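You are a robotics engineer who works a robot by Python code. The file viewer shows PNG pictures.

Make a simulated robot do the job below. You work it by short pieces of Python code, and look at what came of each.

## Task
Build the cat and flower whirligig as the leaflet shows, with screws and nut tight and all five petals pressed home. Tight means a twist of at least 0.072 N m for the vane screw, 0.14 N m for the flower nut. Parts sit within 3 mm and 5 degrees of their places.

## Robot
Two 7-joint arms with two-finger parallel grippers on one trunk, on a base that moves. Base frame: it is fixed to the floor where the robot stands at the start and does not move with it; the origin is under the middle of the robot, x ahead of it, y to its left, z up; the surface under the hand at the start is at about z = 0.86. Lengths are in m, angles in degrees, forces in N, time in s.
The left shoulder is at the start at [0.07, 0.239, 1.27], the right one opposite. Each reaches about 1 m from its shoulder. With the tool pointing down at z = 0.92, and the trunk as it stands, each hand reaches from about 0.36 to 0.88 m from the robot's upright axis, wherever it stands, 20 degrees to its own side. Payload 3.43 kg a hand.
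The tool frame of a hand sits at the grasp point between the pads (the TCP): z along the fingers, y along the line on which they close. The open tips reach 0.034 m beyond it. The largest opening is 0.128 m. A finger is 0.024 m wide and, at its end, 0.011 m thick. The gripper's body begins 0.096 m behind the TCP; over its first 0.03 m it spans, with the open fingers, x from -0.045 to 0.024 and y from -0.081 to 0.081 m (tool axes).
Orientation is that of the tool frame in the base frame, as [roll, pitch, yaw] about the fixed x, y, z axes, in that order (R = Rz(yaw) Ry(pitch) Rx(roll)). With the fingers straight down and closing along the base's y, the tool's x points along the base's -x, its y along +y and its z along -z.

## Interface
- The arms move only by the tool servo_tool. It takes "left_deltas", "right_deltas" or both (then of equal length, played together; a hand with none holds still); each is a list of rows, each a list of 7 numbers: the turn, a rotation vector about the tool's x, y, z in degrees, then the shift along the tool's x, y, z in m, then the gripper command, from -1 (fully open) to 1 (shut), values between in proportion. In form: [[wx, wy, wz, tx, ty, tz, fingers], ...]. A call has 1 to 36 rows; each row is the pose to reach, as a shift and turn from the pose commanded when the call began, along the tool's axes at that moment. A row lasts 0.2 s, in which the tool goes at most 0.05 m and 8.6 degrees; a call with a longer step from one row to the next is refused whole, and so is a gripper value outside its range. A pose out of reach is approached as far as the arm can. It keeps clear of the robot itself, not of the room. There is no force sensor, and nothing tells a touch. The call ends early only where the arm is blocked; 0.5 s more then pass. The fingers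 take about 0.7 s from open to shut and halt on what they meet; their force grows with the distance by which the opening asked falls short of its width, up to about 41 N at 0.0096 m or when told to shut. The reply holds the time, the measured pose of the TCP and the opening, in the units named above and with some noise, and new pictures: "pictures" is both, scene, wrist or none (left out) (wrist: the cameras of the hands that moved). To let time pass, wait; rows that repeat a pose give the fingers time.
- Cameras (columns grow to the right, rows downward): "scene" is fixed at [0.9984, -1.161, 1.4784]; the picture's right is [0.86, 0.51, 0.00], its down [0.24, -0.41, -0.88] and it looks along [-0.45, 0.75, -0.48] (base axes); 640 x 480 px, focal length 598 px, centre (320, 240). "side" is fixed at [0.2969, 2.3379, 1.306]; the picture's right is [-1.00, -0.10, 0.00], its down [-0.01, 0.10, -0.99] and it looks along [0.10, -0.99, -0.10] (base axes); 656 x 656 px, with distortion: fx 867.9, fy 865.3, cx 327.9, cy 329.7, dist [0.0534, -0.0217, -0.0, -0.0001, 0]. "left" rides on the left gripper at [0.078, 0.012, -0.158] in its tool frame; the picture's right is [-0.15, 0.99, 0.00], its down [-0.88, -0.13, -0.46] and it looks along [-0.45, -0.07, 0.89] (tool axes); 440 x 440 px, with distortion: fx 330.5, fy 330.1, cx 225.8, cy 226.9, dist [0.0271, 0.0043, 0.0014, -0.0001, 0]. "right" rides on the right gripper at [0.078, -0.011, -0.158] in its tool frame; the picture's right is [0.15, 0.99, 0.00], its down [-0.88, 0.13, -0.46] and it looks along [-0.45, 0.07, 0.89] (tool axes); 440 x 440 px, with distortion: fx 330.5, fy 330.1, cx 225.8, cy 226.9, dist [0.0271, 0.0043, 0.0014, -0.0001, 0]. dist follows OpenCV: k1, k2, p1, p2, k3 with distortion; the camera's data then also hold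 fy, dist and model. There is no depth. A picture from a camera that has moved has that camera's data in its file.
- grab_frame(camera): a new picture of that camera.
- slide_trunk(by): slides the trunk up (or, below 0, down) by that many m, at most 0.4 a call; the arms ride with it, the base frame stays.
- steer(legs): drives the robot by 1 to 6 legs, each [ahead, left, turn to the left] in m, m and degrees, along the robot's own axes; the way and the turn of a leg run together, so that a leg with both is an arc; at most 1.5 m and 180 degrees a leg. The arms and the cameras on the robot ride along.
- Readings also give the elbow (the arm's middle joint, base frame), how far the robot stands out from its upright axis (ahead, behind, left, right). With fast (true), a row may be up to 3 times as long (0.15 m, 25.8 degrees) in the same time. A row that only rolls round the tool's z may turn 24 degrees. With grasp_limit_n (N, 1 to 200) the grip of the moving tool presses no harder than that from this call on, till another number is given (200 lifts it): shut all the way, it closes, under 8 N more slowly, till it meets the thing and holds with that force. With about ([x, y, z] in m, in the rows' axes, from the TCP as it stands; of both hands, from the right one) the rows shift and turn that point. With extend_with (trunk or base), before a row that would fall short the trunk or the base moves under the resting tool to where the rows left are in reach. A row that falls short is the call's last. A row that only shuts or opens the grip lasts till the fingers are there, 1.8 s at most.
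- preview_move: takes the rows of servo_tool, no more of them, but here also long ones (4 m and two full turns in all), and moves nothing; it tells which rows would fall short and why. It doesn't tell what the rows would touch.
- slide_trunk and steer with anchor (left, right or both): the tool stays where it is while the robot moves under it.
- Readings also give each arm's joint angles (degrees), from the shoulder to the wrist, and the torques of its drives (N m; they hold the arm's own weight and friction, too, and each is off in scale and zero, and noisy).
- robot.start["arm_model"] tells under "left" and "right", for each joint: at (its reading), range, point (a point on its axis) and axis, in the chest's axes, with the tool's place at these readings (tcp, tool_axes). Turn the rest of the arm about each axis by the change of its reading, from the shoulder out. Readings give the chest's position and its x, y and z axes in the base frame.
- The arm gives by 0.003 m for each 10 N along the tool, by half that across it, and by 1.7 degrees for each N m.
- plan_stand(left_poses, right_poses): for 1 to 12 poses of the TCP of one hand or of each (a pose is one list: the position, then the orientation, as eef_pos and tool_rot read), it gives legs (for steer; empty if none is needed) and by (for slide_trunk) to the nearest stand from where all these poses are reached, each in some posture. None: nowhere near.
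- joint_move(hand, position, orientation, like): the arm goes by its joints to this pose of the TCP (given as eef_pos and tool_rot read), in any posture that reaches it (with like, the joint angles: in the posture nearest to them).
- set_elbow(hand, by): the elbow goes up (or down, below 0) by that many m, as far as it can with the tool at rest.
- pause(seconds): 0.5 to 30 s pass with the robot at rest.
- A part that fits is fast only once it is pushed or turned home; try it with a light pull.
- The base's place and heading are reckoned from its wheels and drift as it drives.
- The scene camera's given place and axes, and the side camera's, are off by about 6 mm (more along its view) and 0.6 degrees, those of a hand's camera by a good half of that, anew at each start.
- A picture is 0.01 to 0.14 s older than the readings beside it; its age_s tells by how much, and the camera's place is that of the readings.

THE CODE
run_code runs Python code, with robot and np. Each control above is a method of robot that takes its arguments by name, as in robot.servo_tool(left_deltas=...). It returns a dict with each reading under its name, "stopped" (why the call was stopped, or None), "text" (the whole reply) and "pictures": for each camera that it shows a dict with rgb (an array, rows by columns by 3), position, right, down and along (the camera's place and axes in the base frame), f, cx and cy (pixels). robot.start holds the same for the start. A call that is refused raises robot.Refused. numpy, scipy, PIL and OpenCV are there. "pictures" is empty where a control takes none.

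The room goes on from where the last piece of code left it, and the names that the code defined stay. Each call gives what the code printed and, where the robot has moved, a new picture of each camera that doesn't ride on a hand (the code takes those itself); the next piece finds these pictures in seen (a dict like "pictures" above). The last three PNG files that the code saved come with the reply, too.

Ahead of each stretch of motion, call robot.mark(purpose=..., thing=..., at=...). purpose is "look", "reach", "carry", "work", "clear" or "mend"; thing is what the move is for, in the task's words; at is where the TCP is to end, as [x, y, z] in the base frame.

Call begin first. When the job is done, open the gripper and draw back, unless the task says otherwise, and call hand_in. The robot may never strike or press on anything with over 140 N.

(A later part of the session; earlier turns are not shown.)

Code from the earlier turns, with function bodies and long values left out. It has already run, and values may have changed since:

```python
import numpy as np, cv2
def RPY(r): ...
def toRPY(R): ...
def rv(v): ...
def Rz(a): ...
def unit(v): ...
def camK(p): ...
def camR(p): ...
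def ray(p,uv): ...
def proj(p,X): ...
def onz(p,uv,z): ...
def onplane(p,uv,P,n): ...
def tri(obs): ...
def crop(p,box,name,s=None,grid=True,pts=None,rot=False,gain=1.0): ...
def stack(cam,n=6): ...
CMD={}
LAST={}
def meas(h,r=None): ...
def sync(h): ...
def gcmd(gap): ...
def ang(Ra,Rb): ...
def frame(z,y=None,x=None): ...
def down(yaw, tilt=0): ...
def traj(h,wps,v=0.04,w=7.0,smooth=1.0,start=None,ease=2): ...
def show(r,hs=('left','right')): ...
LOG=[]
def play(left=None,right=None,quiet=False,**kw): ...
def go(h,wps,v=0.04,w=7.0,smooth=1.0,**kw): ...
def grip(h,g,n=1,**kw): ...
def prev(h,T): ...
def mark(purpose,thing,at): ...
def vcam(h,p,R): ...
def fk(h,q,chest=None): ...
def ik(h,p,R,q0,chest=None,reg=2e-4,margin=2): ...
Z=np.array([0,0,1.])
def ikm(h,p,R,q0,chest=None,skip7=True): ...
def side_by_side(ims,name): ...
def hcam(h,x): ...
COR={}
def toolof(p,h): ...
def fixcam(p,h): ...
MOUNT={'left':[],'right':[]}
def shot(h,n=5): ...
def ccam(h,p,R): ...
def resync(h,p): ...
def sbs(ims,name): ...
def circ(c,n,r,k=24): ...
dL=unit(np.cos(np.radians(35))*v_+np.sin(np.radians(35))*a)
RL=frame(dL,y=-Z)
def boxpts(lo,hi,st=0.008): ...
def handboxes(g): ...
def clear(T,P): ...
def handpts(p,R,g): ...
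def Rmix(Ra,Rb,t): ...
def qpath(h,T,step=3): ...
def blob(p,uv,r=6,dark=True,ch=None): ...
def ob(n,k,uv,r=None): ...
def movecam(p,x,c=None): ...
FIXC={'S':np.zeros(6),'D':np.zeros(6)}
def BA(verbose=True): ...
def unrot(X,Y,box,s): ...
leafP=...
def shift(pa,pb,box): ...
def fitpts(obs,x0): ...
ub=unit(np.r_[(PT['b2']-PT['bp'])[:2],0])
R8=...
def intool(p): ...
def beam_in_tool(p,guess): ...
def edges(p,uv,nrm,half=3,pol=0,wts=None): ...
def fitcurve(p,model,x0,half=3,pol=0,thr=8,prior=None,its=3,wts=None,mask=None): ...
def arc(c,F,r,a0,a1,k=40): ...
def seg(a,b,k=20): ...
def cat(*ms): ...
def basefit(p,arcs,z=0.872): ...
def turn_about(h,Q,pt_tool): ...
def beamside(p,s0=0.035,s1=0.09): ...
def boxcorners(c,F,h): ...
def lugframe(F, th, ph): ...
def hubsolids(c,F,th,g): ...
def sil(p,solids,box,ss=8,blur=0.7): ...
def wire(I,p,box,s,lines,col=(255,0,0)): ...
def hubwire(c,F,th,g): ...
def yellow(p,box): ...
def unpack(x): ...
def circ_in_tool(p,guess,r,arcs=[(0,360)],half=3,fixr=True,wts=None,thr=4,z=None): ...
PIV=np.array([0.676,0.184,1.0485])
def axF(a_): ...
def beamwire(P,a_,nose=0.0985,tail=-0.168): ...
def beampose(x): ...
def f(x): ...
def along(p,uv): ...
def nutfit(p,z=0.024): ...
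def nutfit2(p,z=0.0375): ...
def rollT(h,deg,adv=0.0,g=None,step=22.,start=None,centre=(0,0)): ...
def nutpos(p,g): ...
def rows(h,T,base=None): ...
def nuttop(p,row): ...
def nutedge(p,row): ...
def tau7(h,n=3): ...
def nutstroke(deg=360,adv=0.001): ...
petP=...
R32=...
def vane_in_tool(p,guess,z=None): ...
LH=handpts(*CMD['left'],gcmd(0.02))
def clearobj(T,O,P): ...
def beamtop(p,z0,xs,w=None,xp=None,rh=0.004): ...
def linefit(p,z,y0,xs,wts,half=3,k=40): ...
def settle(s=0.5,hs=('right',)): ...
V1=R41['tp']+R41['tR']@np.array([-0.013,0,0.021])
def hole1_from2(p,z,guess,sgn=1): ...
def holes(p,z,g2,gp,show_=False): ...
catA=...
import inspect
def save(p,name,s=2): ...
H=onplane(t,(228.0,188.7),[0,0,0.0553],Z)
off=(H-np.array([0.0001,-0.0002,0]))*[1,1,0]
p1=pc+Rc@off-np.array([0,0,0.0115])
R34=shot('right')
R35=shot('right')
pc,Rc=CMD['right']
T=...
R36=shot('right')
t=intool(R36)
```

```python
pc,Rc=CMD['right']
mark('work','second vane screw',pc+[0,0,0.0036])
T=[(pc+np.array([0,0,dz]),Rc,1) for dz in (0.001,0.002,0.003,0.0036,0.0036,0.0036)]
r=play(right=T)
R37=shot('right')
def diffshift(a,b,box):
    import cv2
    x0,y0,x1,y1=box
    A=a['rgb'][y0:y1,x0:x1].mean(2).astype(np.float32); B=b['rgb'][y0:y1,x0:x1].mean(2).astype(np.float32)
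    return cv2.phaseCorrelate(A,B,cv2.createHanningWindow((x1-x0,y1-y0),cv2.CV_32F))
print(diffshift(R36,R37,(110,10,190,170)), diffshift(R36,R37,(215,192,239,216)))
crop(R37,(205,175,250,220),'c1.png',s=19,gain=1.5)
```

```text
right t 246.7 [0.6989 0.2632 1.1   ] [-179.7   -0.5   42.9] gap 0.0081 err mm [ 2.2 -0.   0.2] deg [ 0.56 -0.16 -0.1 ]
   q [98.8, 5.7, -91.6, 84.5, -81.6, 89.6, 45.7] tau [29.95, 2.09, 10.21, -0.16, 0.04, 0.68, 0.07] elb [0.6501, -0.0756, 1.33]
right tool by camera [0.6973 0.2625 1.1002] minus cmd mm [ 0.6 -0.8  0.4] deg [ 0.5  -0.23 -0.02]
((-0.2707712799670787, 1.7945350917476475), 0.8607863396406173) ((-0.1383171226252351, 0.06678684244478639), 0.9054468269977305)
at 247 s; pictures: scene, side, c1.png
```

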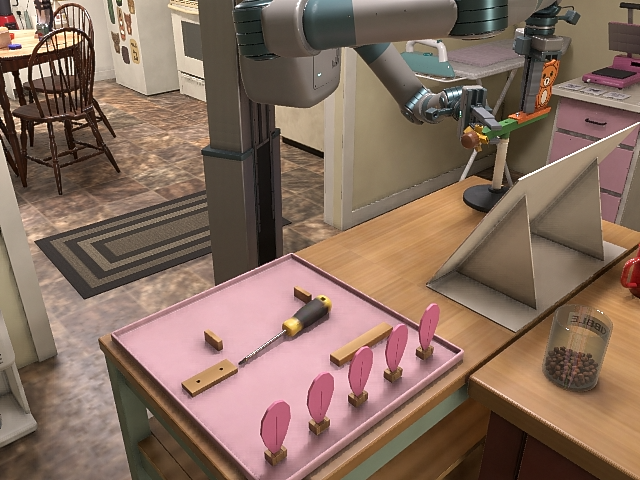

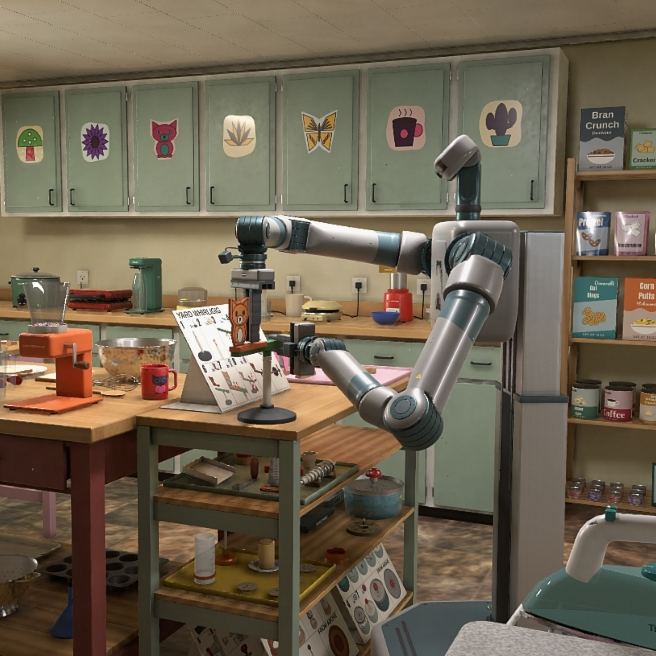

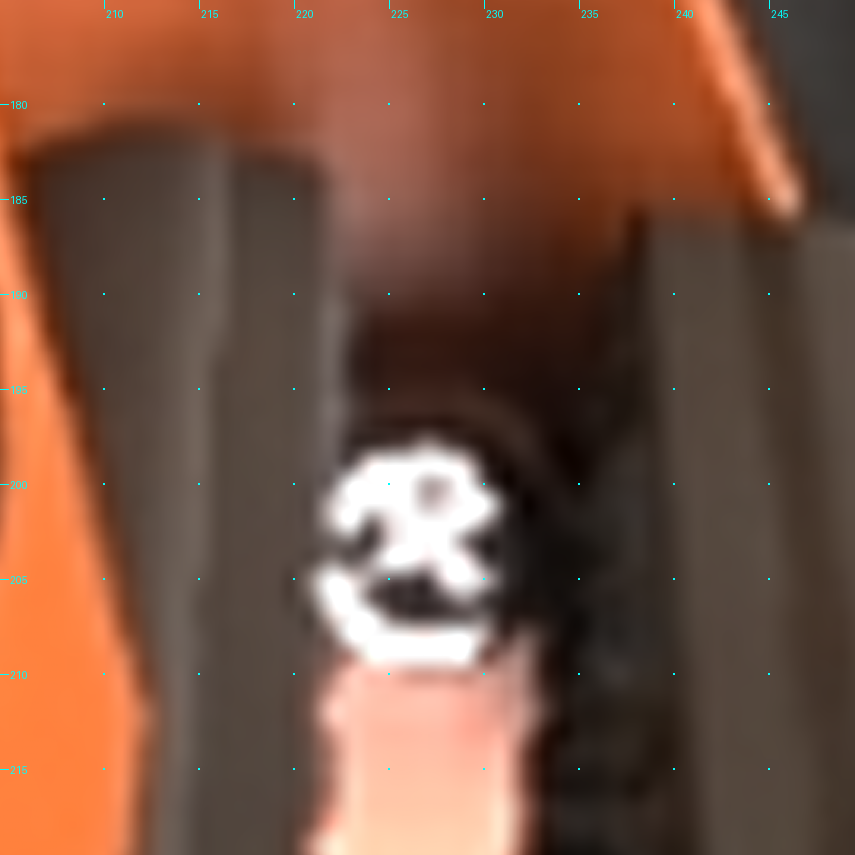

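```python
for r_ in LOG[-22:]:
    print(r_['t'], np.round(r_['right_eef_pos'],4), np.round(r_['right_tool_rot'],1), r_['right_finger_gap'], r_['right_joint torques'][:4], r_['left_joint torques'][3:], np.round(r_['left_eef_pos'],4))
```

```text
192.8 [0.6907 0.2394 1.0811] [-179.9   -0.3   73.5] 0.0425 [27.61, 0.69, 10.52, 0.33] [5.6, 0.03, -0.99, 0.35] [0.6521 0.141  1.0472]
200.2 [ 0.5092 -0.6472  0.9639] [179.7  -0.2 110. ] 0.0226 [-0.34, 0.39, 10.5, 0.88] [6.54, 0.31, -1.08, 0.32] [0.6523 0.1405 1.0471]
201.9 [ 0.5086 -0.6494  0.9107] [179.8  -0.4 110.1] 0.0185 [0.09, -2.0, 9.49, -0.14] [6.45, 0.29, -0.96, 0.42] [0.6523 0.1405 1.0471]
202.9 [ 0.5081 -0.6502  0.9115] [179.8  -0.3 110.1] 0.0077 [0.24, -1.27, 8.39, 0.44] [6.94, 0.18, -0.83, 0.46] [0.6523 0.1405 1.0471]
210.5 [0.6884 0.2271 1.116 ] [179.8  -0.3 110. ] 0.0077 [27.5, 0.81, 10.06, 0.09] [5.92, 0.02, -1.03, 0.43] [0.6523 0.1409 1.0472]
211.7 [0.6885 0.2266 1.1066] [179.9  -0.3 110.1] 0.0077 [26.8, 0.38, 9.83, -0.08] [5.89, 0.06, -0.9, 0.38] [0.6523 0.1409 1.0472]
213.0 [0.6887 0.2273 1.1022] [179.7  -0.3 110.1] 0.0079 [20.63, 0.29, 5.17, 0.17] [5.39, -0.01, -0.7, 0.07] [0.652  0.141  1.0476]
213.7 [0.6886 0.227  1.1026] [179.8  -0.4 110.1] 0.0079 [25.87, 1.36, 8.7, 0.28] [5.41, -0.18, -0.54, 0.31] [0.6521 0.1408 1.0474]
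215.0 [0.6887 0.2275 1.1024] [179.9  -0.1 110.1] 0.0079 [24.38, 0.09, 8.57, -0.53] [5.58, 0.02, -0.76, 0.24] [0.6521 0.1409 1.0475]
218.0 [0.6872 0.2296 1.1001] [-179.9   -0.2  -60.1] 0.0081 [29.43, 0.76, 10.71, -1.84] [5.09, 0.01, -0.99, 0.43] [0.6522 0.1408 1.0472]
218.9 [0.687  0.2297 1.0998] [-179.8   -0.2  -60.1] 0.0081 [25.18, -0.2, 8.67, -0.82] [5.43, -0.05, -0.97, 0.42] [0.6521 0.1408 1.0472]
219.9 [0.6873 0.2294 1.1008] [-179.7   -0.2  -60.1] 0.0081 [29.59, 2.37, 10.58, -0.72] [4.8, 0.02, -0.62, 0.54] [0.6521 0.1407 1.0479]
220.8 [0.6882 0.2278 1.1   ] [-179.8   -0.2  -60.1] 0.0179 [26.87, 0.69, 9.78, -1.24] [5.78, -0.09, -0.87, 0.34] [0.6522 0.1409 1.0471]
222.4 [0.6892 0.2271 1.1317] [-179.9   -0.1  -60.1] 0.0217 [27.24, 0.85, 9.97, -0.53] [5.75, -0.1, -0.94, 0.34] [0.6522 0.1409 1.0471]
229.6 [ 0.4964 -0.6858  0.9635] [179.7  -0.1 118.1] 0.0195 [-0.89, -2.29, 10.35, 1.2] [6.73, 0.2, -0.98, 0.35] [0.6527 0.1407 1.0484]
231.2 [ 0.4972 -0.6884  0.9111] [179.9  -0.3 118. ] 0.0165 [-0.54, -1.73, 9.29, 0.15] [6.98, 0.18, -1.27, 0.33] [0.6527 0.1407 1.0484]
232.0 [ 0.4974 -0.6883  0.9116] [-180.    -0.1  118.2] 0.0081 [-0.18, -1.21, 10.01, 0.34] [6.72, 0.31, -1.24, 0.29] [0.6527 0.1407 1.0484]
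240.0 [0.6981 0.2616 1.116 ] [179.9   0.  100. ] 0.0081 [27.7, 1.01, 10.28, 0.03] [5.95, -0.16, -0.93, 0.38] [0.6527 0.1412 1.0485]
241.7 [0.6987 0.2627 1.104 ] [179.9   0.  100.1] 0.0081 [27.51, 0.79, 9.94, -0.66] [5.62, -0.18, -0.96, 0.42] [0.6527 0.1412 1.0485]
243.3 [0.6994 0.2634 1.0997] [179.8  -0.1  84.1] 0.0081 [26.85, 1.88, 8.09, 0.51] [5.28, -0.19, -0.92, 0.33] [0.6527 0.1412 1.0485]
245.5 [0.6993 0.2637 1.0991] [-179.7   -0.6   42.9] 0.0081 [26.04, 1.85, 8.3, 0.55] [4.97, -0.2, -0.65, 0.18] [0.6527 0.1412 1.0489]
246.7 [0.6989 0.2632 1.1   ] [-179.7   -0.5   42.9] 0.0081 [29.95, 2.09, 10.21, -0.16] [5.28, 0.05, -0.89, 0.53] [0.6527 0.1411 1.0483]
at 247 s; pictures: none, as the robot has not moved
```

```python
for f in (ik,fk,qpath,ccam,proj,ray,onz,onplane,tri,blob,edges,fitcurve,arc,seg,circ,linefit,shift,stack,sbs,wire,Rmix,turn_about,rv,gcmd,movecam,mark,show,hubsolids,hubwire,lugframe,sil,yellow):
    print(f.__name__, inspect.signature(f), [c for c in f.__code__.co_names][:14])
print(robot.start['arm_model']['left'])
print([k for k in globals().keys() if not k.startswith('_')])
```

```text
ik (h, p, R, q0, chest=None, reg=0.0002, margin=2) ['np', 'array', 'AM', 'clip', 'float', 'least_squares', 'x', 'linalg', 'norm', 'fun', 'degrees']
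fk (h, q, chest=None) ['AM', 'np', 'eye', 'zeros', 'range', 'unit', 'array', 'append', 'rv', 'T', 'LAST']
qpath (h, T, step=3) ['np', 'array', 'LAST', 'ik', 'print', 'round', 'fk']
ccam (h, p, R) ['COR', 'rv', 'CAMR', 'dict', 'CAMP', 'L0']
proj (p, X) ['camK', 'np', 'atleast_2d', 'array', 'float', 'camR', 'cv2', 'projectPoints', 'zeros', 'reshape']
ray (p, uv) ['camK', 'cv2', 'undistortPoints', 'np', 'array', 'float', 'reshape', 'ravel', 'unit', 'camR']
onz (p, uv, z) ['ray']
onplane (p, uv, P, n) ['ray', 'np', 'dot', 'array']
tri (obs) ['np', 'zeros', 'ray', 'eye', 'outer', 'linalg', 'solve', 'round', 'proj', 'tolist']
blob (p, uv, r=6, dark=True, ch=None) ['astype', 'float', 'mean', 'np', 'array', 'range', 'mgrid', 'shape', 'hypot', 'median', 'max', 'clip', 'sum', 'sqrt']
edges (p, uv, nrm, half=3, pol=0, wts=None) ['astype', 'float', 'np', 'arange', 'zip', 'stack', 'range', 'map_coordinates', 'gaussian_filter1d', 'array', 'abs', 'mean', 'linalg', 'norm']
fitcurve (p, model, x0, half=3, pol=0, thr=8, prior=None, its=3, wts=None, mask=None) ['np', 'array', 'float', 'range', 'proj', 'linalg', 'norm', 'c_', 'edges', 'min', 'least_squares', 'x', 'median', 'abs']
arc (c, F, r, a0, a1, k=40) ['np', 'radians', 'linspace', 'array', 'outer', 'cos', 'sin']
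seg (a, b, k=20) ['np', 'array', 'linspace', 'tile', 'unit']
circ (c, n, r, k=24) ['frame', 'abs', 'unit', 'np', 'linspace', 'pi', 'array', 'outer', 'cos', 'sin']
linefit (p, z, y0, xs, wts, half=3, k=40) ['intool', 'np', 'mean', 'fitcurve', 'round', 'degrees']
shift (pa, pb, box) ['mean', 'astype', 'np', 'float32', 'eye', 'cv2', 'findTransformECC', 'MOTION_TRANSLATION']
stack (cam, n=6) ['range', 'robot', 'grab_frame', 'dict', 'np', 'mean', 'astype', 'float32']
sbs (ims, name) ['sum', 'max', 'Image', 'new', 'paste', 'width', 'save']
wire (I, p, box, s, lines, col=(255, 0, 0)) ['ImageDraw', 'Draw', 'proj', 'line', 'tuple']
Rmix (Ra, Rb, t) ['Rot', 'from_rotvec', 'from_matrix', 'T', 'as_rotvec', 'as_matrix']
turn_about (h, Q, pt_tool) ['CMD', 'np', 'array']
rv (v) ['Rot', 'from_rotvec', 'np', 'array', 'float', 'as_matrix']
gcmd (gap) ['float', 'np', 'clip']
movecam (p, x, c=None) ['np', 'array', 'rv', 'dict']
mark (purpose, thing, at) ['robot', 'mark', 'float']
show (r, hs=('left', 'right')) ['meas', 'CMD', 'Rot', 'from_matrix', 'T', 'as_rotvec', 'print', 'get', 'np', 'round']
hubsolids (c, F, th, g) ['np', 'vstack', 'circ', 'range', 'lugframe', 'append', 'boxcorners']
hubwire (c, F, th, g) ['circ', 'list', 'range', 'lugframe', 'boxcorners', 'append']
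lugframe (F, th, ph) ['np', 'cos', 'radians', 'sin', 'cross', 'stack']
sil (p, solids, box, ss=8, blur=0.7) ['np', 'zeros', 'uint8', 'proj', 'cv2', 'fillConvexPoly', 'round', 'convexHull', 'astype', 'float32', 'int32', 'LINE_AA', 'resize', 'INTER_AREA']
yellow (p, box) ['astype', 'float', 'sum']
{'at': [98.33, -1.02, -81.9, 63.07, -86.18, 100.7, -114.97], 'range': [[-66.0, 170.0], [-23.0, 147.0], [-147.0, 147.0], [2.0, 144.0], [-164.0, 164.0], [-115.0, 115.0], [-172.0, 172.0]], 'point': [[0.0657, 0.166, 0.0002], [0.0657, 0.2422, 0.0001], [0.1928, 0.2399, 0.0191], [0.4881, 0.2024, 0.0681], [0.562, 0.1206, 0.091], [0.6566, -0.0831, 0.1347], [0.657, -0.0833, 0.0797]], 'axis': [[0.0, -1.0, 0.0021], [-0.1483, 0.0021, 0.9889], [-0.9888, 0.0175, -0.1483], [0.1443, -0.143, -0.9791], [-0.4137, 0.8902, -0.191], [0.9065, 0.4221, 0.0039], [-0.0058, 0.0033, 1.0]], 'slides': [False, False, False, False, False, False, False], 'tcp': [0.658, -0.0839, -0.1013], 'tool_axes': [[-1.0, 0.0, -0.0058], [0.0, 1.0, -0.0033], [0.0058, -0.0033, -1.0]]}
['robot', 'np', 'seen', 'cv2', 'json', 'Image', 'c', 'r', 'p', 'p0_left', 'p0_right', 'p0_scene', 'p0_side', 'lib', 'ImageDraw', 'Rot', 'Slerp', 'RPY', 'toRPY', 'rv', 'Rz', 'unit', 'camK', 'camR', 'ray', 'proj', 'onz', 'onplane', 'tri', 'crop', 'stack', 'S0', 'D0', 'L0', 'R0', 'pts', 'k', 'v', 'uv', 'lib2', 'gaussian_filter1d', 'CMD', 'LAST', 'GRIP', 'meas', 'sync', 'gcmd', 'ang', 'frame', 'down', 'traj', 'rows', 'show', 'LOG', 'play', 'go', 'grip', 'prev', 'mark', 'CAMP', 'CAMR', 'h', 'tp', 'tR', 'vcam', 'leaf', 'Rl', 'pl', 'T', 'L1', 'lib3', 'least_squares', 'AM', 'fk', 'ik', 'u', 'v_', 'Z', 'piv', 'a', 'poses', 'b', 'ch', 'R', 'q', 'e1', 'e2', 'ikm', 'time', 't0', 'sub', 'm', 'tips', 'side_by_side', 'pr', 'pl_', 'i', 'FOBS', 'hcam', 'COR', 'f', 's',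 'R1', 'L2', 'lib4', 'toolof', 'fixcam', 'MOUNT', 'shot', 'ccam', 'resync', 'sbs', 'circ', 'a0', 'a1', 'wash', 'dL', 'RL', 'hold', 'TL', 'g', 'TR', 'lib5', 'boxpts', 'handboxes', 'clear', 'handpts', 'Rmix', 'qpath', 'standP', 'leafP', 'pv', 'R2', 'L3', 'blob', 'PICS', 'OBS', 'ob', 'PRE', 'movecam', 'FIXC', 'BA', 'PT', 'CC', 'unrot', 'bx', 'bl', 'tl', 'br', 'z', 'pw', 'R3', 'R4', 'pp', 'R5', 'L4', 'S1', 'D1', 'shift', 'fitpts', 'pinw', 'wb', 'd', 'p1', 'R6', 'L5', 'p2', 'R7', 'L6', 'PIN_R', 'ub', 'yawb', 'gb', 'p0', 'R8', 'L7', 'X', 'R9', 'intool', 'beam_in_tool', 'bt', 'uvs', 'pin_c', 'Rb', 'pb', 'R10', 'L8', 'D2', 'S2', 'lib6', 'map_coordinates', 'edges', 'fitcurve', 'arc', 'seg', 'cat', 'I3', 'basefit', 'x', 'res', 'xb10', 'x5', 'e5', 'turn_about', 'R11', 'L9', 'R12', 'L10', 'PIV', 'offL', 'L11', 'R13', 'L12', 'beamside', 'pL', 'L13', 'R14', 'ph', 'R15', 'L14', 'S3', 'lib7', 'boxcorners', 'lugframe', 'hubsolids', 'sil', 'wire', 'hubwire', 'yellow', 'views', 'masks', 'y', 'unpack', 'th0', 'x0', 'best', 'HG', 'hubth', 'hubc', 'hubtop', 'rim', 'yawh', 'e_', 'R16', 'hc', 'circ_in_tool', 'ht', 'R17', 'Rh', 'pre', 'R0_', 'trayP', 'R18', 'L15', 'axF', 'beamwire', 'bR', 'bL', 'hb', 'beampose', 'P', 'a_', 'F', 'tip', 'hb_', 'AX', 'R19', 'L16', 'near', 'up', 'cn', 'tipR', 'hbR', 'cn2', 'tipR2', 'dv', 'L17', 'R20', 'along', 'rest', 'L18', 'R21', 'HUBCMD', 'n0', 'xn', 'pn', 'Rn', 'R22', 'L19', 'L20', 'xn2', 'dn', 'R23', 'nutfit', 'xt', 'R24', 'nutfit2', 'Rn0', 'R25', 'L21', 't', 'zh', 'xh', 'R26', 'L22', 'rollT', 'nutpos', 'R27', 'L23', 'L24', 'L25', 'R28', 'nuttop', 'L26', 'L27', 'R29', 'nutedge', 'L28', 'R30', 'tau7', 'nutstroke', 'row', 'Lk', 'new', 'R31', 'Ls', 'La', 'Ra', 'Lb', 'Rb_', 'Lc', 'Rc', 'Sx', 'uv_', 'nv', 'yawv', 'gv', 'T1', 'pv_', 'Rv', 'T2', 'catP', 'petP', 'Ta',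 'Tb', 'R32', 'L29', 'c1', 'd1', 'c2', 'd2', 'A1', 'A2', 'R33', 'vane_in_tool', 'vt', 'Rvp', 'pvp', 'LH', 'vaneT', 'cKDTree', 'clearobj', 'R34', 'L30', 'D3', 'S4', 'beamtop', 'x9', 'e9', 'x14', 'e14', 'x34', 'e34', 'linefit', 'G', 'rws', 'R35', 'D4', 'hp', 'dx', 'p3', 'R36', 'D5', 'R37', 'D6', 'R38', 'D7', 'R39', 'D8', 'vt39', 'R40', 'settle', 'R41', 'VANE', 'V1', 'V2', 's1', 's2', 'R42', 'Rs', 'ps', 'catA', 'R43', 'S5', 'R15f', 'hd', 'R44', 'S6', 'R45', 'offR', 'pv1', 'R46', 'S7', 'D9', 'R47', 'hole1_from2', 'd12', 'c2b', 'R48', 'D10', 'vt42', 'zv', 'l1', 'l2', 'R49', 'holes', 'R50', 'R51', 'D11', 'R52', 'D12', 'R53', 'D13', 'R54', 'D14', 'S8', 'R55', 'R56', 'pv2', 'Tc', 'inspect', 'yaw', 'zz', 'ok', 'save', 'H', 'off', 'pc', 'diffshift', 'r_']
at 247 s; pictures: none, as the robot has not moved
```

```python
print(COR, MOUNT if 'MOUNT' in globals() else '')
qR=np.array(LAST['r']['right_joint angles']); qL=np.array(LAST['r']['left_joint angles'])
def chain(h,q,poses,n=8,pr=True):
    out=[]; pa,Ra=poses[0]
    for pb,Rb in poses[1:]:
        worst=0
        for s in np.linspace(0,1,n+1)[1:]:
            q,e1,e2=ik(h,pa+(pb-pa)*s,Rmix(Ra,Rb,s),q); worst=max(worst,e1)
        if pr: print(h,np.round(pb,3),np.round(q),round(worst,4),round(e2,2))
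        out.append(q); pa,Ra=pb,Rb
    return out
def horiz(az,ysign,dip=0):
    d=np.array([np.cos(np.radians(az))*np.cos(np.radians(dip)),np.sin(np.radians(az))*np.cos(np.radians(dip)),-np.sin(np.radians(dip))])
    xh=np.cross(Z*ysign,d); xh=unit(xh)
    return np.stack([xh,np.cross(d,xh),d],1)
print(horiz(-52,-1))
pick=np.array([0.545,-0.51,0.885])
for Hc,az in ((np.array([0.55,-0.05,1.15]),-75),(np.array([0.55,-0.08,1.10]),-75),(np.array([0.56,-0.05,1.2]),-65)):
    print('---',Hc,az)
    dd=np.array([np.cos(np.radians(az)),np.sin(np.radians(az)),0])
    holdR=PIV-ub*0.045-np.array([0.012,0.006,0]); RR=horiz(25,1)
    chain('right',qR,[CMD['right'],(np.array([0.62,-0.1,1.2]),down(-120)),(pick,down(-102)),(Hc,down(az)),(Hc+[0,0,.06],down(az)),(holdR-RR[:,2]*0.1,RR),(holdR,RR)])
    pLh=Hc-dd*0.055
    chain('left',qL,[CMD['left'],(CMD['left'][0]-dL*0.09,RL),(pLh-dd*0.08,horiz(az,-1)),(pLh,horiz(az,-1)),(np.array([0.58,0.1,1.25]),horiz(az,-1,45)),(V1+[0,0,0.2],horiz(az,-1,89.99))])
```

```text
.4521]), 'along': array([ 0.2167, -0.3967, -0.892 ])}), (array([0.6884, 0.2271, 1.116 ]), array([[-0.342 ,  0.9397,  0.0015],
       [ 0.9397,  0.342 ,  0.0061],
       [ 0.0052,  0.0035, -1.    ]]), {'position': array([0.6514, 0.2957, 1.2759]), 'right': array([0.8787, 0.4773, 0.0021]), 'down': array([ 0.4247, -0.784 ,  0.4529]), 'along': array([ 0.2178, -0.397 , -0.8916])}), (array([0.6885, 0.2266, 1.1066]), array([[-0.3437,  0.9391, -0.0002],
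       [ 0.9391,  0.3437,  0.0055],
       [ 0.0052,  0.0017, -1.    ]]), {'position': array([0.6508, 0.2963, 1.2646]), 'right': array([0.8789, 0.4769, 0.0014]), 'down': array([ 0.4247, -0.7841,  0.4527]), 'along': array([ 0.217 , -0.3972, -0.8917])}), (array([0.6887, 0.2273, 1.1022]), array([[-0.3437,  0.9391,  0.0031],
       [ 0.9391,  0.3436,  0.0067],
       [ 0.0052,  0.0052, -1.    ]]), {'position': array([0.6508, 0.2938, 1.2607]), 'right': array([0.8787, 0.4774, 0.004 ]), 'down': array([ 0.4241, -0.7844,  0.4526]), 'along': array([ 0.2191, -0.396 , -0.8917])}), (array([0.6886, 0.227 , 1.1026]), array([[-0.3437,  0.9391,  0.0009],
       [ 0.9391,  0.3436,  0.0078],
       [ 0.007 ,  0.0035, -1.    ]]), {'position': array([0.651 , 0.2935, 1.2612]), 'right': array([0.8789, 0.4772, 0.0026]), 'down': array([ 0.4247, -0.7845,  0.4518]), 'along': array([ 0.2175, -0.396 , -0.8921])}), (array([0.6887, 0.2275, 1.1024]), array([[-0.3437,  0.9391,  0.001 ],
       [ 0.9391,  0.3437,  0.0022],
       [ 0.0017,  0.0017, -1.    ]]), {'position': array([0.6506, 0.2954, 1.2607]), 'right': array([0.8794, 0.4761, 0.0035]), 'down': array([ 0.423 , -0.7845,  0.4535]), 'along': array([ 0.2187, -0.3973, -0.8912])}), (array([0.6872, 0.2296, 1.1001]), array([[ 0.4985, -0.8669,  0.0033],
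       [-0.8669, -0.4985, -0.0022],
       [ 0.0035, -0.0017, -1.    ]]), {'position': array([0.7358, 0.1671, 1.2573]), 'right': array([-0.7861, -0.6181, -0.0026]), 'down': array([-0.5521,  0.7002,  0.4527]), 'along': array([-0.2781,  0.3573, -0.8916])}), (array([0.687 , 0.2297, 1.0998]), array([[ 0.4985, -0.8669,  0.0048],
       [-0.8669, -0.4985, -0.0013],
       [ 0.0035, -0.0035, -1.    ]]), {'position': array([0.7353, 0.1672, 1.2571]), 'right': array([-0.7856, -0.6187, -0.0042]), 'down': array([-0.5535,  0.6997,  0.4518]), 'along': array([-0.2766,  0.3573, -0.8921])}), (array([0.6873, 0.2294, 1.1008]), array([[ 0.4985, -0.8669,  0.0063],
       [-0.8669, -0.4985, -0.0004],
       [ 0.0035, -0.0052, -1.    ]]), {'position': array([0.7356, 0.1666, 1.2599]), 'right': array([-0.7851, -0.6194, -0.0036]), 'down': array([-0.5534,  0.6988,  0.4531]), 'along': array([-0.2781,  0.3578, -0.8914])}), (array([0.6892, 0.2271, 1.1317]), array([[ 0.4985, -0.8669,  0.0024],
       [-0.8669, -0.4985, -0.0006],
       [ 0.0017, -0.0017, -1.    ]]), {'position': array([0.7373, 0.1672, 1.2899]), 'right': array([-0.7842, -0.6205, -0.0003]), 'down': array([-0.553 ,  0.6986,  0.454 ]), 'along': array([-0.2815,  0.3562, -0.8909])}), (array([ 0.4964, -0.6858,  0.9635]), array([[-0.471 ,  0.8821,  0.0038],
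       [ 0.8821,  0.471 ,  0.004 ],
       [ 0.0017,  0.0052, -1.    ]]), {'position': array([ 0.4487, -0.623 ,  1.1223]), 'right': array([0.8043, 0.5943, 0.0016]), 'down': array([ 0.5288, -0.7167,  0.4547]), 'along': array([ 0.2713, -0.3649, -0.8907])}), (array([ 0.4972, -0.6884,  0.9111]), array([[-0.4695,  0.883 , -0.0009],
       [ 0.8829,  0.4695,  0.0054],
       [ 0.0052,  0.0017, -1.    ]]), {'position': array([ 0.4505, -0.6261,  1.0695]), 'right': array([0.8045, 0.5939, 0.0019]), 'down': array([ 0.5293, -0.7184,  0.4516]), 'along': array([ 0.2696, -0.3623, -0.8923])}), (array([0.6981, 0.2616, 1.116 ]), array([[-0.1736,  0.9848,  0.0017],
       [ 0.9848,  0.1736,  0.0003],
       [-0.    ,  0.0017, -1.    ]]), {'position': array([0.6731, 0.3353, 1.2746]), 'right': array([0.9483, 0.3175, 0.0059]), 'down': array([ 0.2801, -0.8449,  0.4556]), 'along': array([ 0.1498, -0.4303, -0.8901])}), (array([0.6987, 0.2627, 1.104 ]), array([[-0.1754,  0.9845,  0.0017],
       [ 0.9845,  0.1754,  0.0003],
       [ 0.    ,  0.0017, -1.    ]]), {'position': array([0.6735, 0.3373, 1.262 ]), 'right': array([0.9481, 0.3179, 0.0044]), 'down': array([ 0.2807, -0.8436,  0.4576]), 'along': array([ 0.1493, -0.4326, -0.8892])}), (array([0.6994, 0.2634, 1.0997]), array([[ 0.1028,  0.9947,  0.0037],
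       [ 0.9947, -0.1028,  0.0014],
       [ 0.0017,  0.0035, -1.    ]]), {'position': array([0.6943, 0.3413, 1.2589]), 'right': array([0.9991, 0.0439, 0.0036]), 'down': array([ 0.0375, -0.8896,  0.4553]), 'along': array([ 0.0232, -0.4547, -0.8904])}), (array([0.6993, 0.2637, 1.0991]), array([[ 0.7325,  0.6808,  0.0041],
       [ 0.6807, -0.7325,  0.011 ],
       [ 0.0105, -0.0052, -0.9999]]), {'position': array([0.7471, 0.3237, 1.2576]), 'right': array([ 0.7802, -0.6256, -0.0025]), 'down': array([-0.5587, -0.6985,  0.4473]), 'along': array([-0.2816, -0.3475, -0.8944])}), (array([0.6989, 0.2632, 1.1   ]), array([[ 0.7325,  0.6807,  0.0028],
       [ 0.6807, -0.7325,  0.0098],
       [ 0.0087, -0.0052, -0.9999]]), {'position': array([0.7462, 0.3223, 1.2589]), 'right': array([ 0.7806, -0.625 , -0.0017]), 'down': array([-0.5582, -0.6983,  0.448 ]), 'along': array([-0.2811, -0.3488, -0.894 ])})]}
[[-0.788  -0.      0.6157]
 [-0.6157  0.     -0.788 ]
 [ 0.     -1.     -0.    ]]
--- [ 0.55 -0.05  1.15] -75
right [ 0.62 -0.1   1.2 ] [108.  55. -83. 124. -69. 102.  22.] 0.0009 0.0
right [ 0.545 -0.51   0.885] [  83.  102. -109.  107.  -97.   65.  -62.] 0.0016 0.0
right [ 0.55 -0.05  1.15] [107.  50. -87. 137. -71.  93.  -7.] 0.0015 0.0
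right [ 0.55 -0.05  1.21] [113.  49. -83. 133. -63.  97.  -8.] 0.0001 0.0
right [0.561 0.093 1.048] [ 111.  -21. -145.  142. -143.  113.   84.] 80.2468 20.46
right [0.651 0.135 1.048] [ 109.   -8. -145.  139. -162.  113.   68.] 59.9012 13.83
left [0.597 0.21  1.047] [  23.   47.  -49.  132. -141.   14.  -80.] 0.0002 0.0
left [0.515 0.08  1.15 ] [  45.   37.  -62.  141. -127.   25.  -79.] 0.0003 0.0
left [0.536 0.003 1.15 ] [  44.   22.  -62.  135. -135.   33.  -76.] 0.0004 0.0
left [0.58 0.1  1.25] [ 87.  26. -60. 124. -87.  72. -74.] 0.0008 0.0
left [0.687 0.228 1.26 ] [104.  17. -74.  89. -77. 110. -99.] 0.0008 0.0
--- [ 0.55 -0.08  1.1 ] -75
right [ 0.62 -0.1   1.2 ] [108.  55. -83. 124. -69. 102.  22.] 0.0009 0.0
right [ 0.545 -0.51   0.885] [  83.  102. -109.  107.  -97.   65.  -62.] 0.0016 0.0
right [ 0.55 -0.08  1.1 ] [101.  55. -90. 141. -78.  91.  -9.] 0.8254 0.0
right [ 0.55 -0.08  1.16] [108.  55. -86. 138. -69.  95. -11.] 0.0001 0.0
right [0.561 0.093 1.048] [ 111.  -21. -145.  142. -143.  113.   84.] 82.7899 20.46
right [0.651 0.135 1.048] [ 109.   -8. -145.  139. -162.  113.   68.] 59.9012 13.83
left [0.597 0.21  1.047] [  23.   47.  -49.  132. -141.   14.  -80.] 0.0002 0.0
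left [0.515 0.05  1.1  ] [  40.   33.  -66.  137. -132.   23.  -83.] 0.0002 0.0
left [ 0.536 -0.027  1.1  ] [  39.   20.  -66.  130. -139.   29.  -82.] 0.0003 0.0
left [0.58 0.1  1.25] [ 86.  25. -58. 124. -87.  74. -74.] 0.0009 0.0
left [0.687 0.228 1.26 ] [103.  17. -73.  89. -77. 111. -99.] 0.0008 0.0
--- [ 0.56 -0.05  1.2 ] -65
right [ 0.62 -0.1   1.2 ] [108.  55. -83. 124. -69. 102.  22.] 0.0009 0.0
right [ 0.545 -0.51   0.885] [  83.  102. -109.  107.  -97.   65.  -62.] 0.0016 0.0
right [ 0.56 -0.05  1.2 ] [111.  49. -83. 132. -65.  97. -19.] 0.0015 0.0
right [ 0.56 -0.05  1.26] [116.  48. -80. 127. -58. 101. -21.] 0.0001 0.0
right [0.561 0.093 1.048] [ 111.  -21. -145.  142. -143.  113.   84.] 83.9383 20.46
right [0.651 0.135 1.048] [ 109.   -8. -145.  139. -162.  113.   68.] 59.9012 13.83
left [0.597 0.21  1.047] [  23.   47.  -49.  132. -141.   14.  -80.] 0.0002 0.0
left [0.503 0.072 1.2  ] [  58.   36.  -71.  142. -153.   23.  -47.] 25.8656 8.02
left [ 0.537 -0.     1.2  ] [  55.   20.  -69.  142. -162.   46.  -44.] 23.658 0.33
left [0.58 0.1  1.25] [ 97.  28. -70. 129. -93.  64. -59.] 3.5718 0.0
left [0.687 0.228 1.26 ] [109.  18. -82.  89. -72. 104. -91.] 0.001 0.0
at 247 s; pictures: none, as the robot has not moved
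```

```python
def slant(dip):
    z=ub/np.linalg.norm(ub)*np.cos(np.radians(dip))-Z*np.sin(np.radians(dip)); x=unit(ub)*np.sin(np.radians(dip))+Z*np.cos(np.radians(dip))
    return np.stack([x,np.cross(z,x),z],1)
Hc=np.array([0.56,-0.07,1.13]); az=-75
for dip in (35,40,50):
    RR=slant(dip); holdR=PIV-ub*0.05-RR[:,2]*0.02
    chain('right',np.array([104,52,-88,138,-74,92,-8.]),[(Hc,down(az)),(Hc+[0,0,.06],down(az)),(holdR-RR[:,2]*0.08,RR),(holdR,RR)])
save(R32,'a.png'); save(R8,'b.png')
S9=movecam(stack('scene'),FIXC['S'])
crop(S9,(225,280,345,380),'c1.png',s=8)
```

```text
right [ 0.56 -0.07  1.19] [110.  52. -84. 134. -66.  97. -12.] 0.0003 0.0
right [0.639 0.057 1.106] [  79.   63.  -82.  136. -107.   38.   15.] 0.0022 0.0
right [0.657 0.12  1.06 ] [  73.   52.  -82.  131. -120.   39.   23.] 0.0004 0.0
right [ 0.56 -0.07  1.19] [110.  52. -84. 134. -66.  97. -12.] 0.0003 0.0
right [0.641 0.062 1.113] [  83.   60.  -82.  136. -104.   45.   16.] 0.0017 0.0
right [0.658 0.121 1.061] [  77.   50.  -84.  130. -116.   45.   23.] 0.0003 0.0
right [ 0.56 -0.07  1.19] [110.  52. -84. 134. -66.  97. -12.] 0.0003 0.0
right [0.644 0.074 1.125] [ 90.  53. -83. 132. -97.  57.  19.] 0.0011 0.0
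right [0.658 0.124 1.064] [  84.   46.  -87.  128. -109.   54.   23.] 0.0002 0.0
at 247 s; pictures: a.png, b.png, c1.png
```

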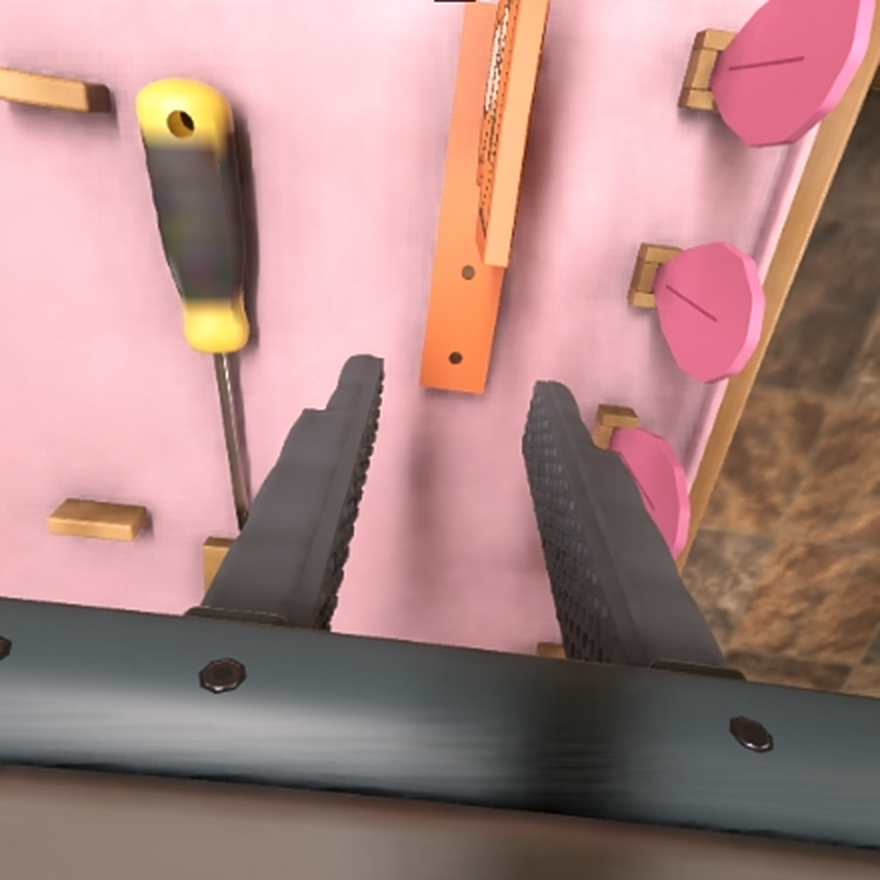

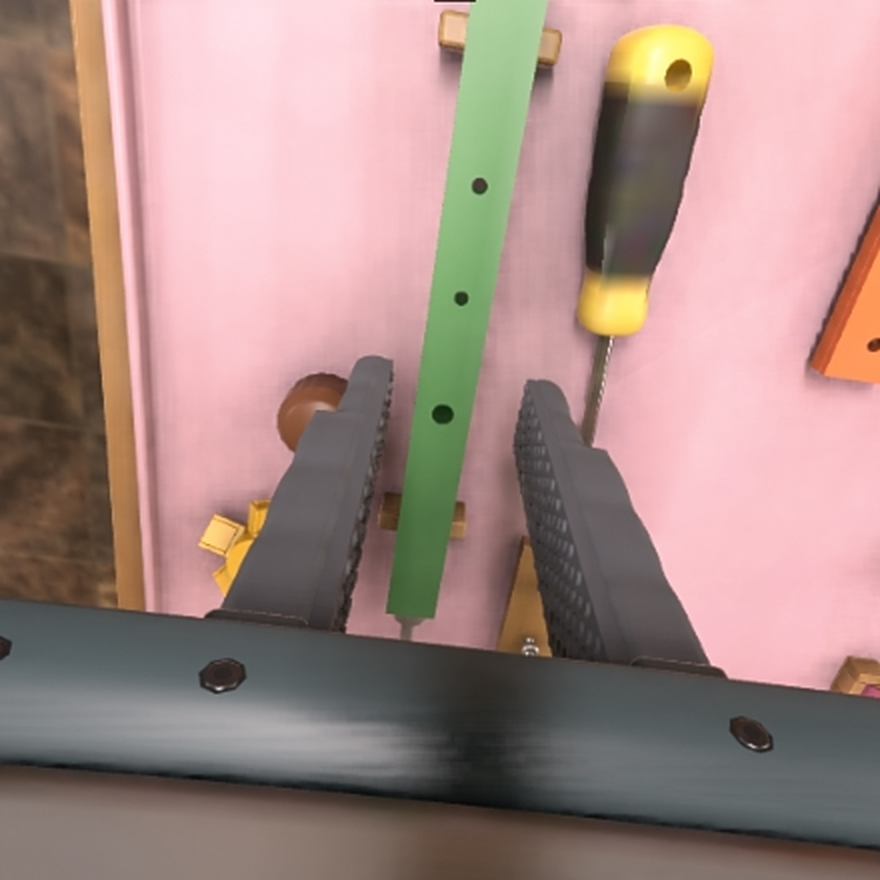

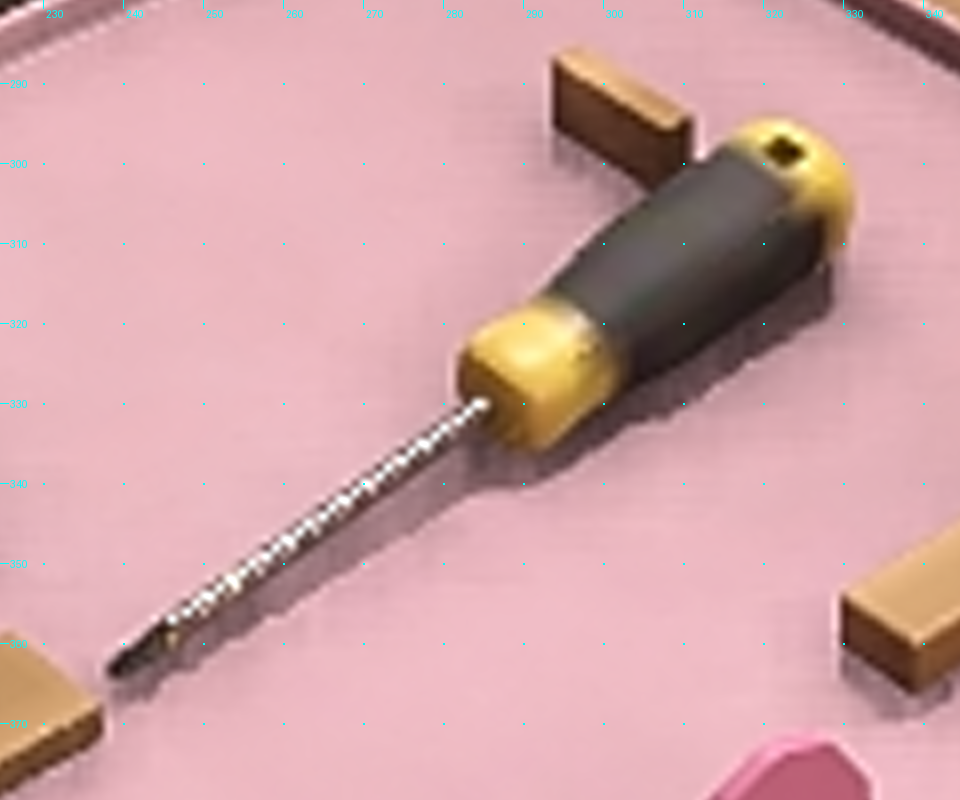

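```python
print('hole',tri([(R32,(90,61)),(R8,(339,37)),(S9,(322.5,298.3))]))
print('shaft start',tri([(R32,(110.2,175)),(R8,(304.8,166)),(S9,(285.5,329.5))]))
for z in (0.872,0.876,0.88): print(z,'tip',onz(S9,(238,363.8),z), onz(R32,(120,258),z), onz(R8,(294.5,218),z))
crop(R32,(55,30,145,190),'a.png',s=6); crop(R8,(275,5,365,175),'b.png',s=6)
```

```text
hole (array([ 0.5601, -0.439 ,  0.897 ]), [[-2.0, 0.9], [1.8, -1.7], [0.1, 0.6]])
shaft start (array([ 0.5414, -0.5247,  0.8795]), [[-2.0, 0.2], [1.7, -0.5], [-0.0, 0.6]])
0.872 tip [ 0.521  -0.6232  0.872 ] [ 0.5238 -0.612   0.872 ] [ 0.5316 -0.5732  0.872 ]
0.876 tip [ 0.5241 -0.6268  0.876 ] [ 0.5256 -0.6098  0.876 ] [ 0.5309 -0.5712  0.876 ]
0.88 tip [ 0.5273 -0.6304  0.88  ] [ 0.5275 -0.6075  0.88  ] [ 0.5303 -0.5692  0.88  ]
at 247 s; pictures: a.png, b.png
```

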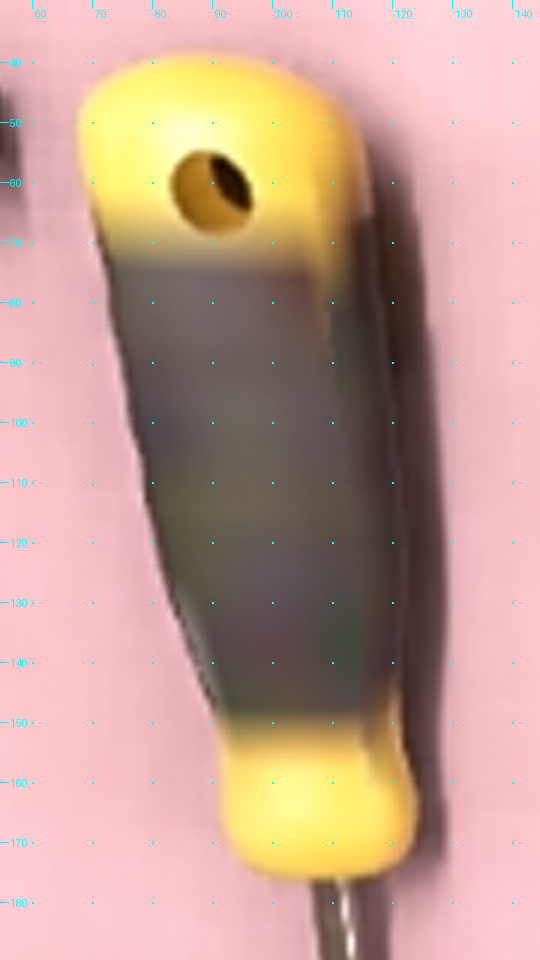

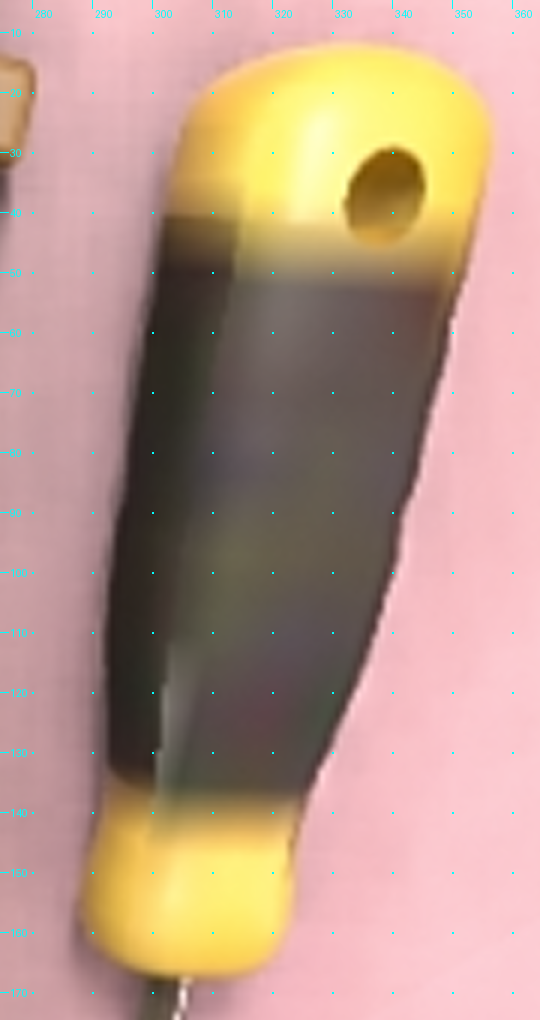

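```python
DD=unit(np.array([-0.2115,-0.9774,0])); SH0=np.array([0.5414,-0.5247,0.8795])
gp=SH0-DD*0.016; gp[2]=0.9035
yawd=np.degrees(np.arctan2(DD[1],DD[0])); print(yawd,gp)
pc,Rc=CMD['right']
g1=gcmd(0.0135)
T0=[(pc-[0,0,0.0008],Rc,g1)]*2
T1=traj('right',[(pc+[0,0,.012],Rc,g1,.3),(pc+[0,0,.04]-ub*.004,down(-125),g1,.7),(pc+[0,0,.10]-ub*.06,down(-112),gcmd(.02)),(np.array([0.62,-0.08,1.20]),down(-106),gcmd(.035)),(gp+[0.01,0.04,.14],down(yawd),gcmd(.055)),(gp+[0,0,.06],down(yawd),gcmd(.055),.6)],v=.045,start=(pc-[0,0,0.0008],Rc))
T=T0+T1
print(len(T),[round(x[2],2) for x in T], clear(T,catA), clear(T,LH), clear(T,leafP), clear(T,petP))
print(prev('right',T))
```

```text
-102.21000394807616 [ 0.5448 -0.5091  0.9035]
29 [0.79, 0.79, 0.98, 0.89, 0.81, 0.78, 0.74, 0.7, 0.66, 0.62, 0.58, 0.55, 0.51, 0.48, 0.44, 0.41, 0.38, 0.34, 0.31, 0.28, 0.24, 0.21, 0.18, 0.15, 0.14, 0.14, 0.14, 0.14, 0.14] (np.float64(0.0052), 2, 'f2b') (np.float64(0.0364), 6, 'f2') (np.float64(0.1549), 19, 'f1') (np.float64(0.1346), 28, 'body')
every row is in reach
{'stopped': None, 'text': 'every row is in reach', 'every row is in reach': '', 'pictures': {}}
at 247 s; pictures: scene, side
```

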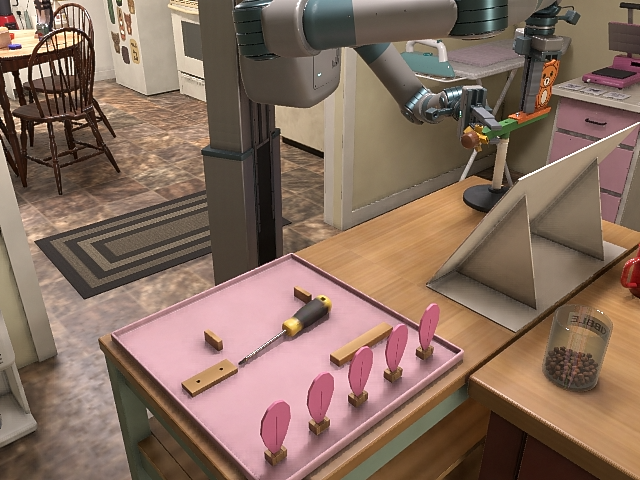

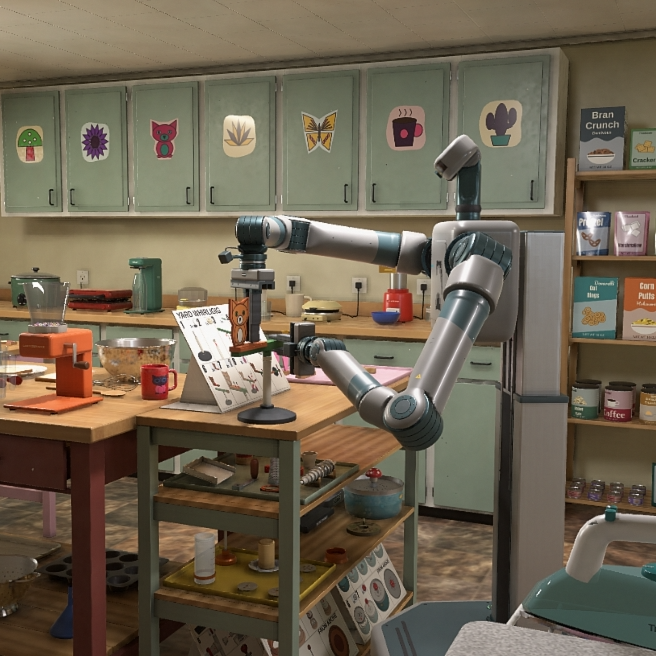

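```python
mark('clear','second vane screw',pc+[0,0,.03])
play(right=T0+[T0[-1]],quiet=True)
T1=traj('right',[(pc+[0,0,.012],Rc,g1,.3),(pc+[0,0,.034]-ub*.002,down(-130),g1,.5)],v=.045)
print(clear(T1,catA))
play(right=T1)
R57=shot('right'); save(R57,'a.png'); crop(R57,(195,140,265,250),'c1.png',s=8,gain=1.3)
```

```text
(np.float64(0.0052), 0, 'f2b')
right t 249.5 [0.6998 0.2614 1.1343] [180.   -0.2  49.8] gap 0.0133 err mm [3.7 0.1 0.5] deg [ 0.15 -0.13 -0.2 ]
   q [101.1, 5.5, -89.7, 83.3, -79.6, 92.5, 38.1] tau [27.23, 0.5, 9.61, -0.66, -0.31, -0.15, 0.11] elb [0.65, -0.0746, 1.3514]
right tool by camera [0.698  0.2611 1.1345] minus cmd mm [ 1.9 -0.2  0.7] deg [ 0.15 -0.22 -0.07]
at 249 s; pictures: scene, side, a.png, c1.png
```

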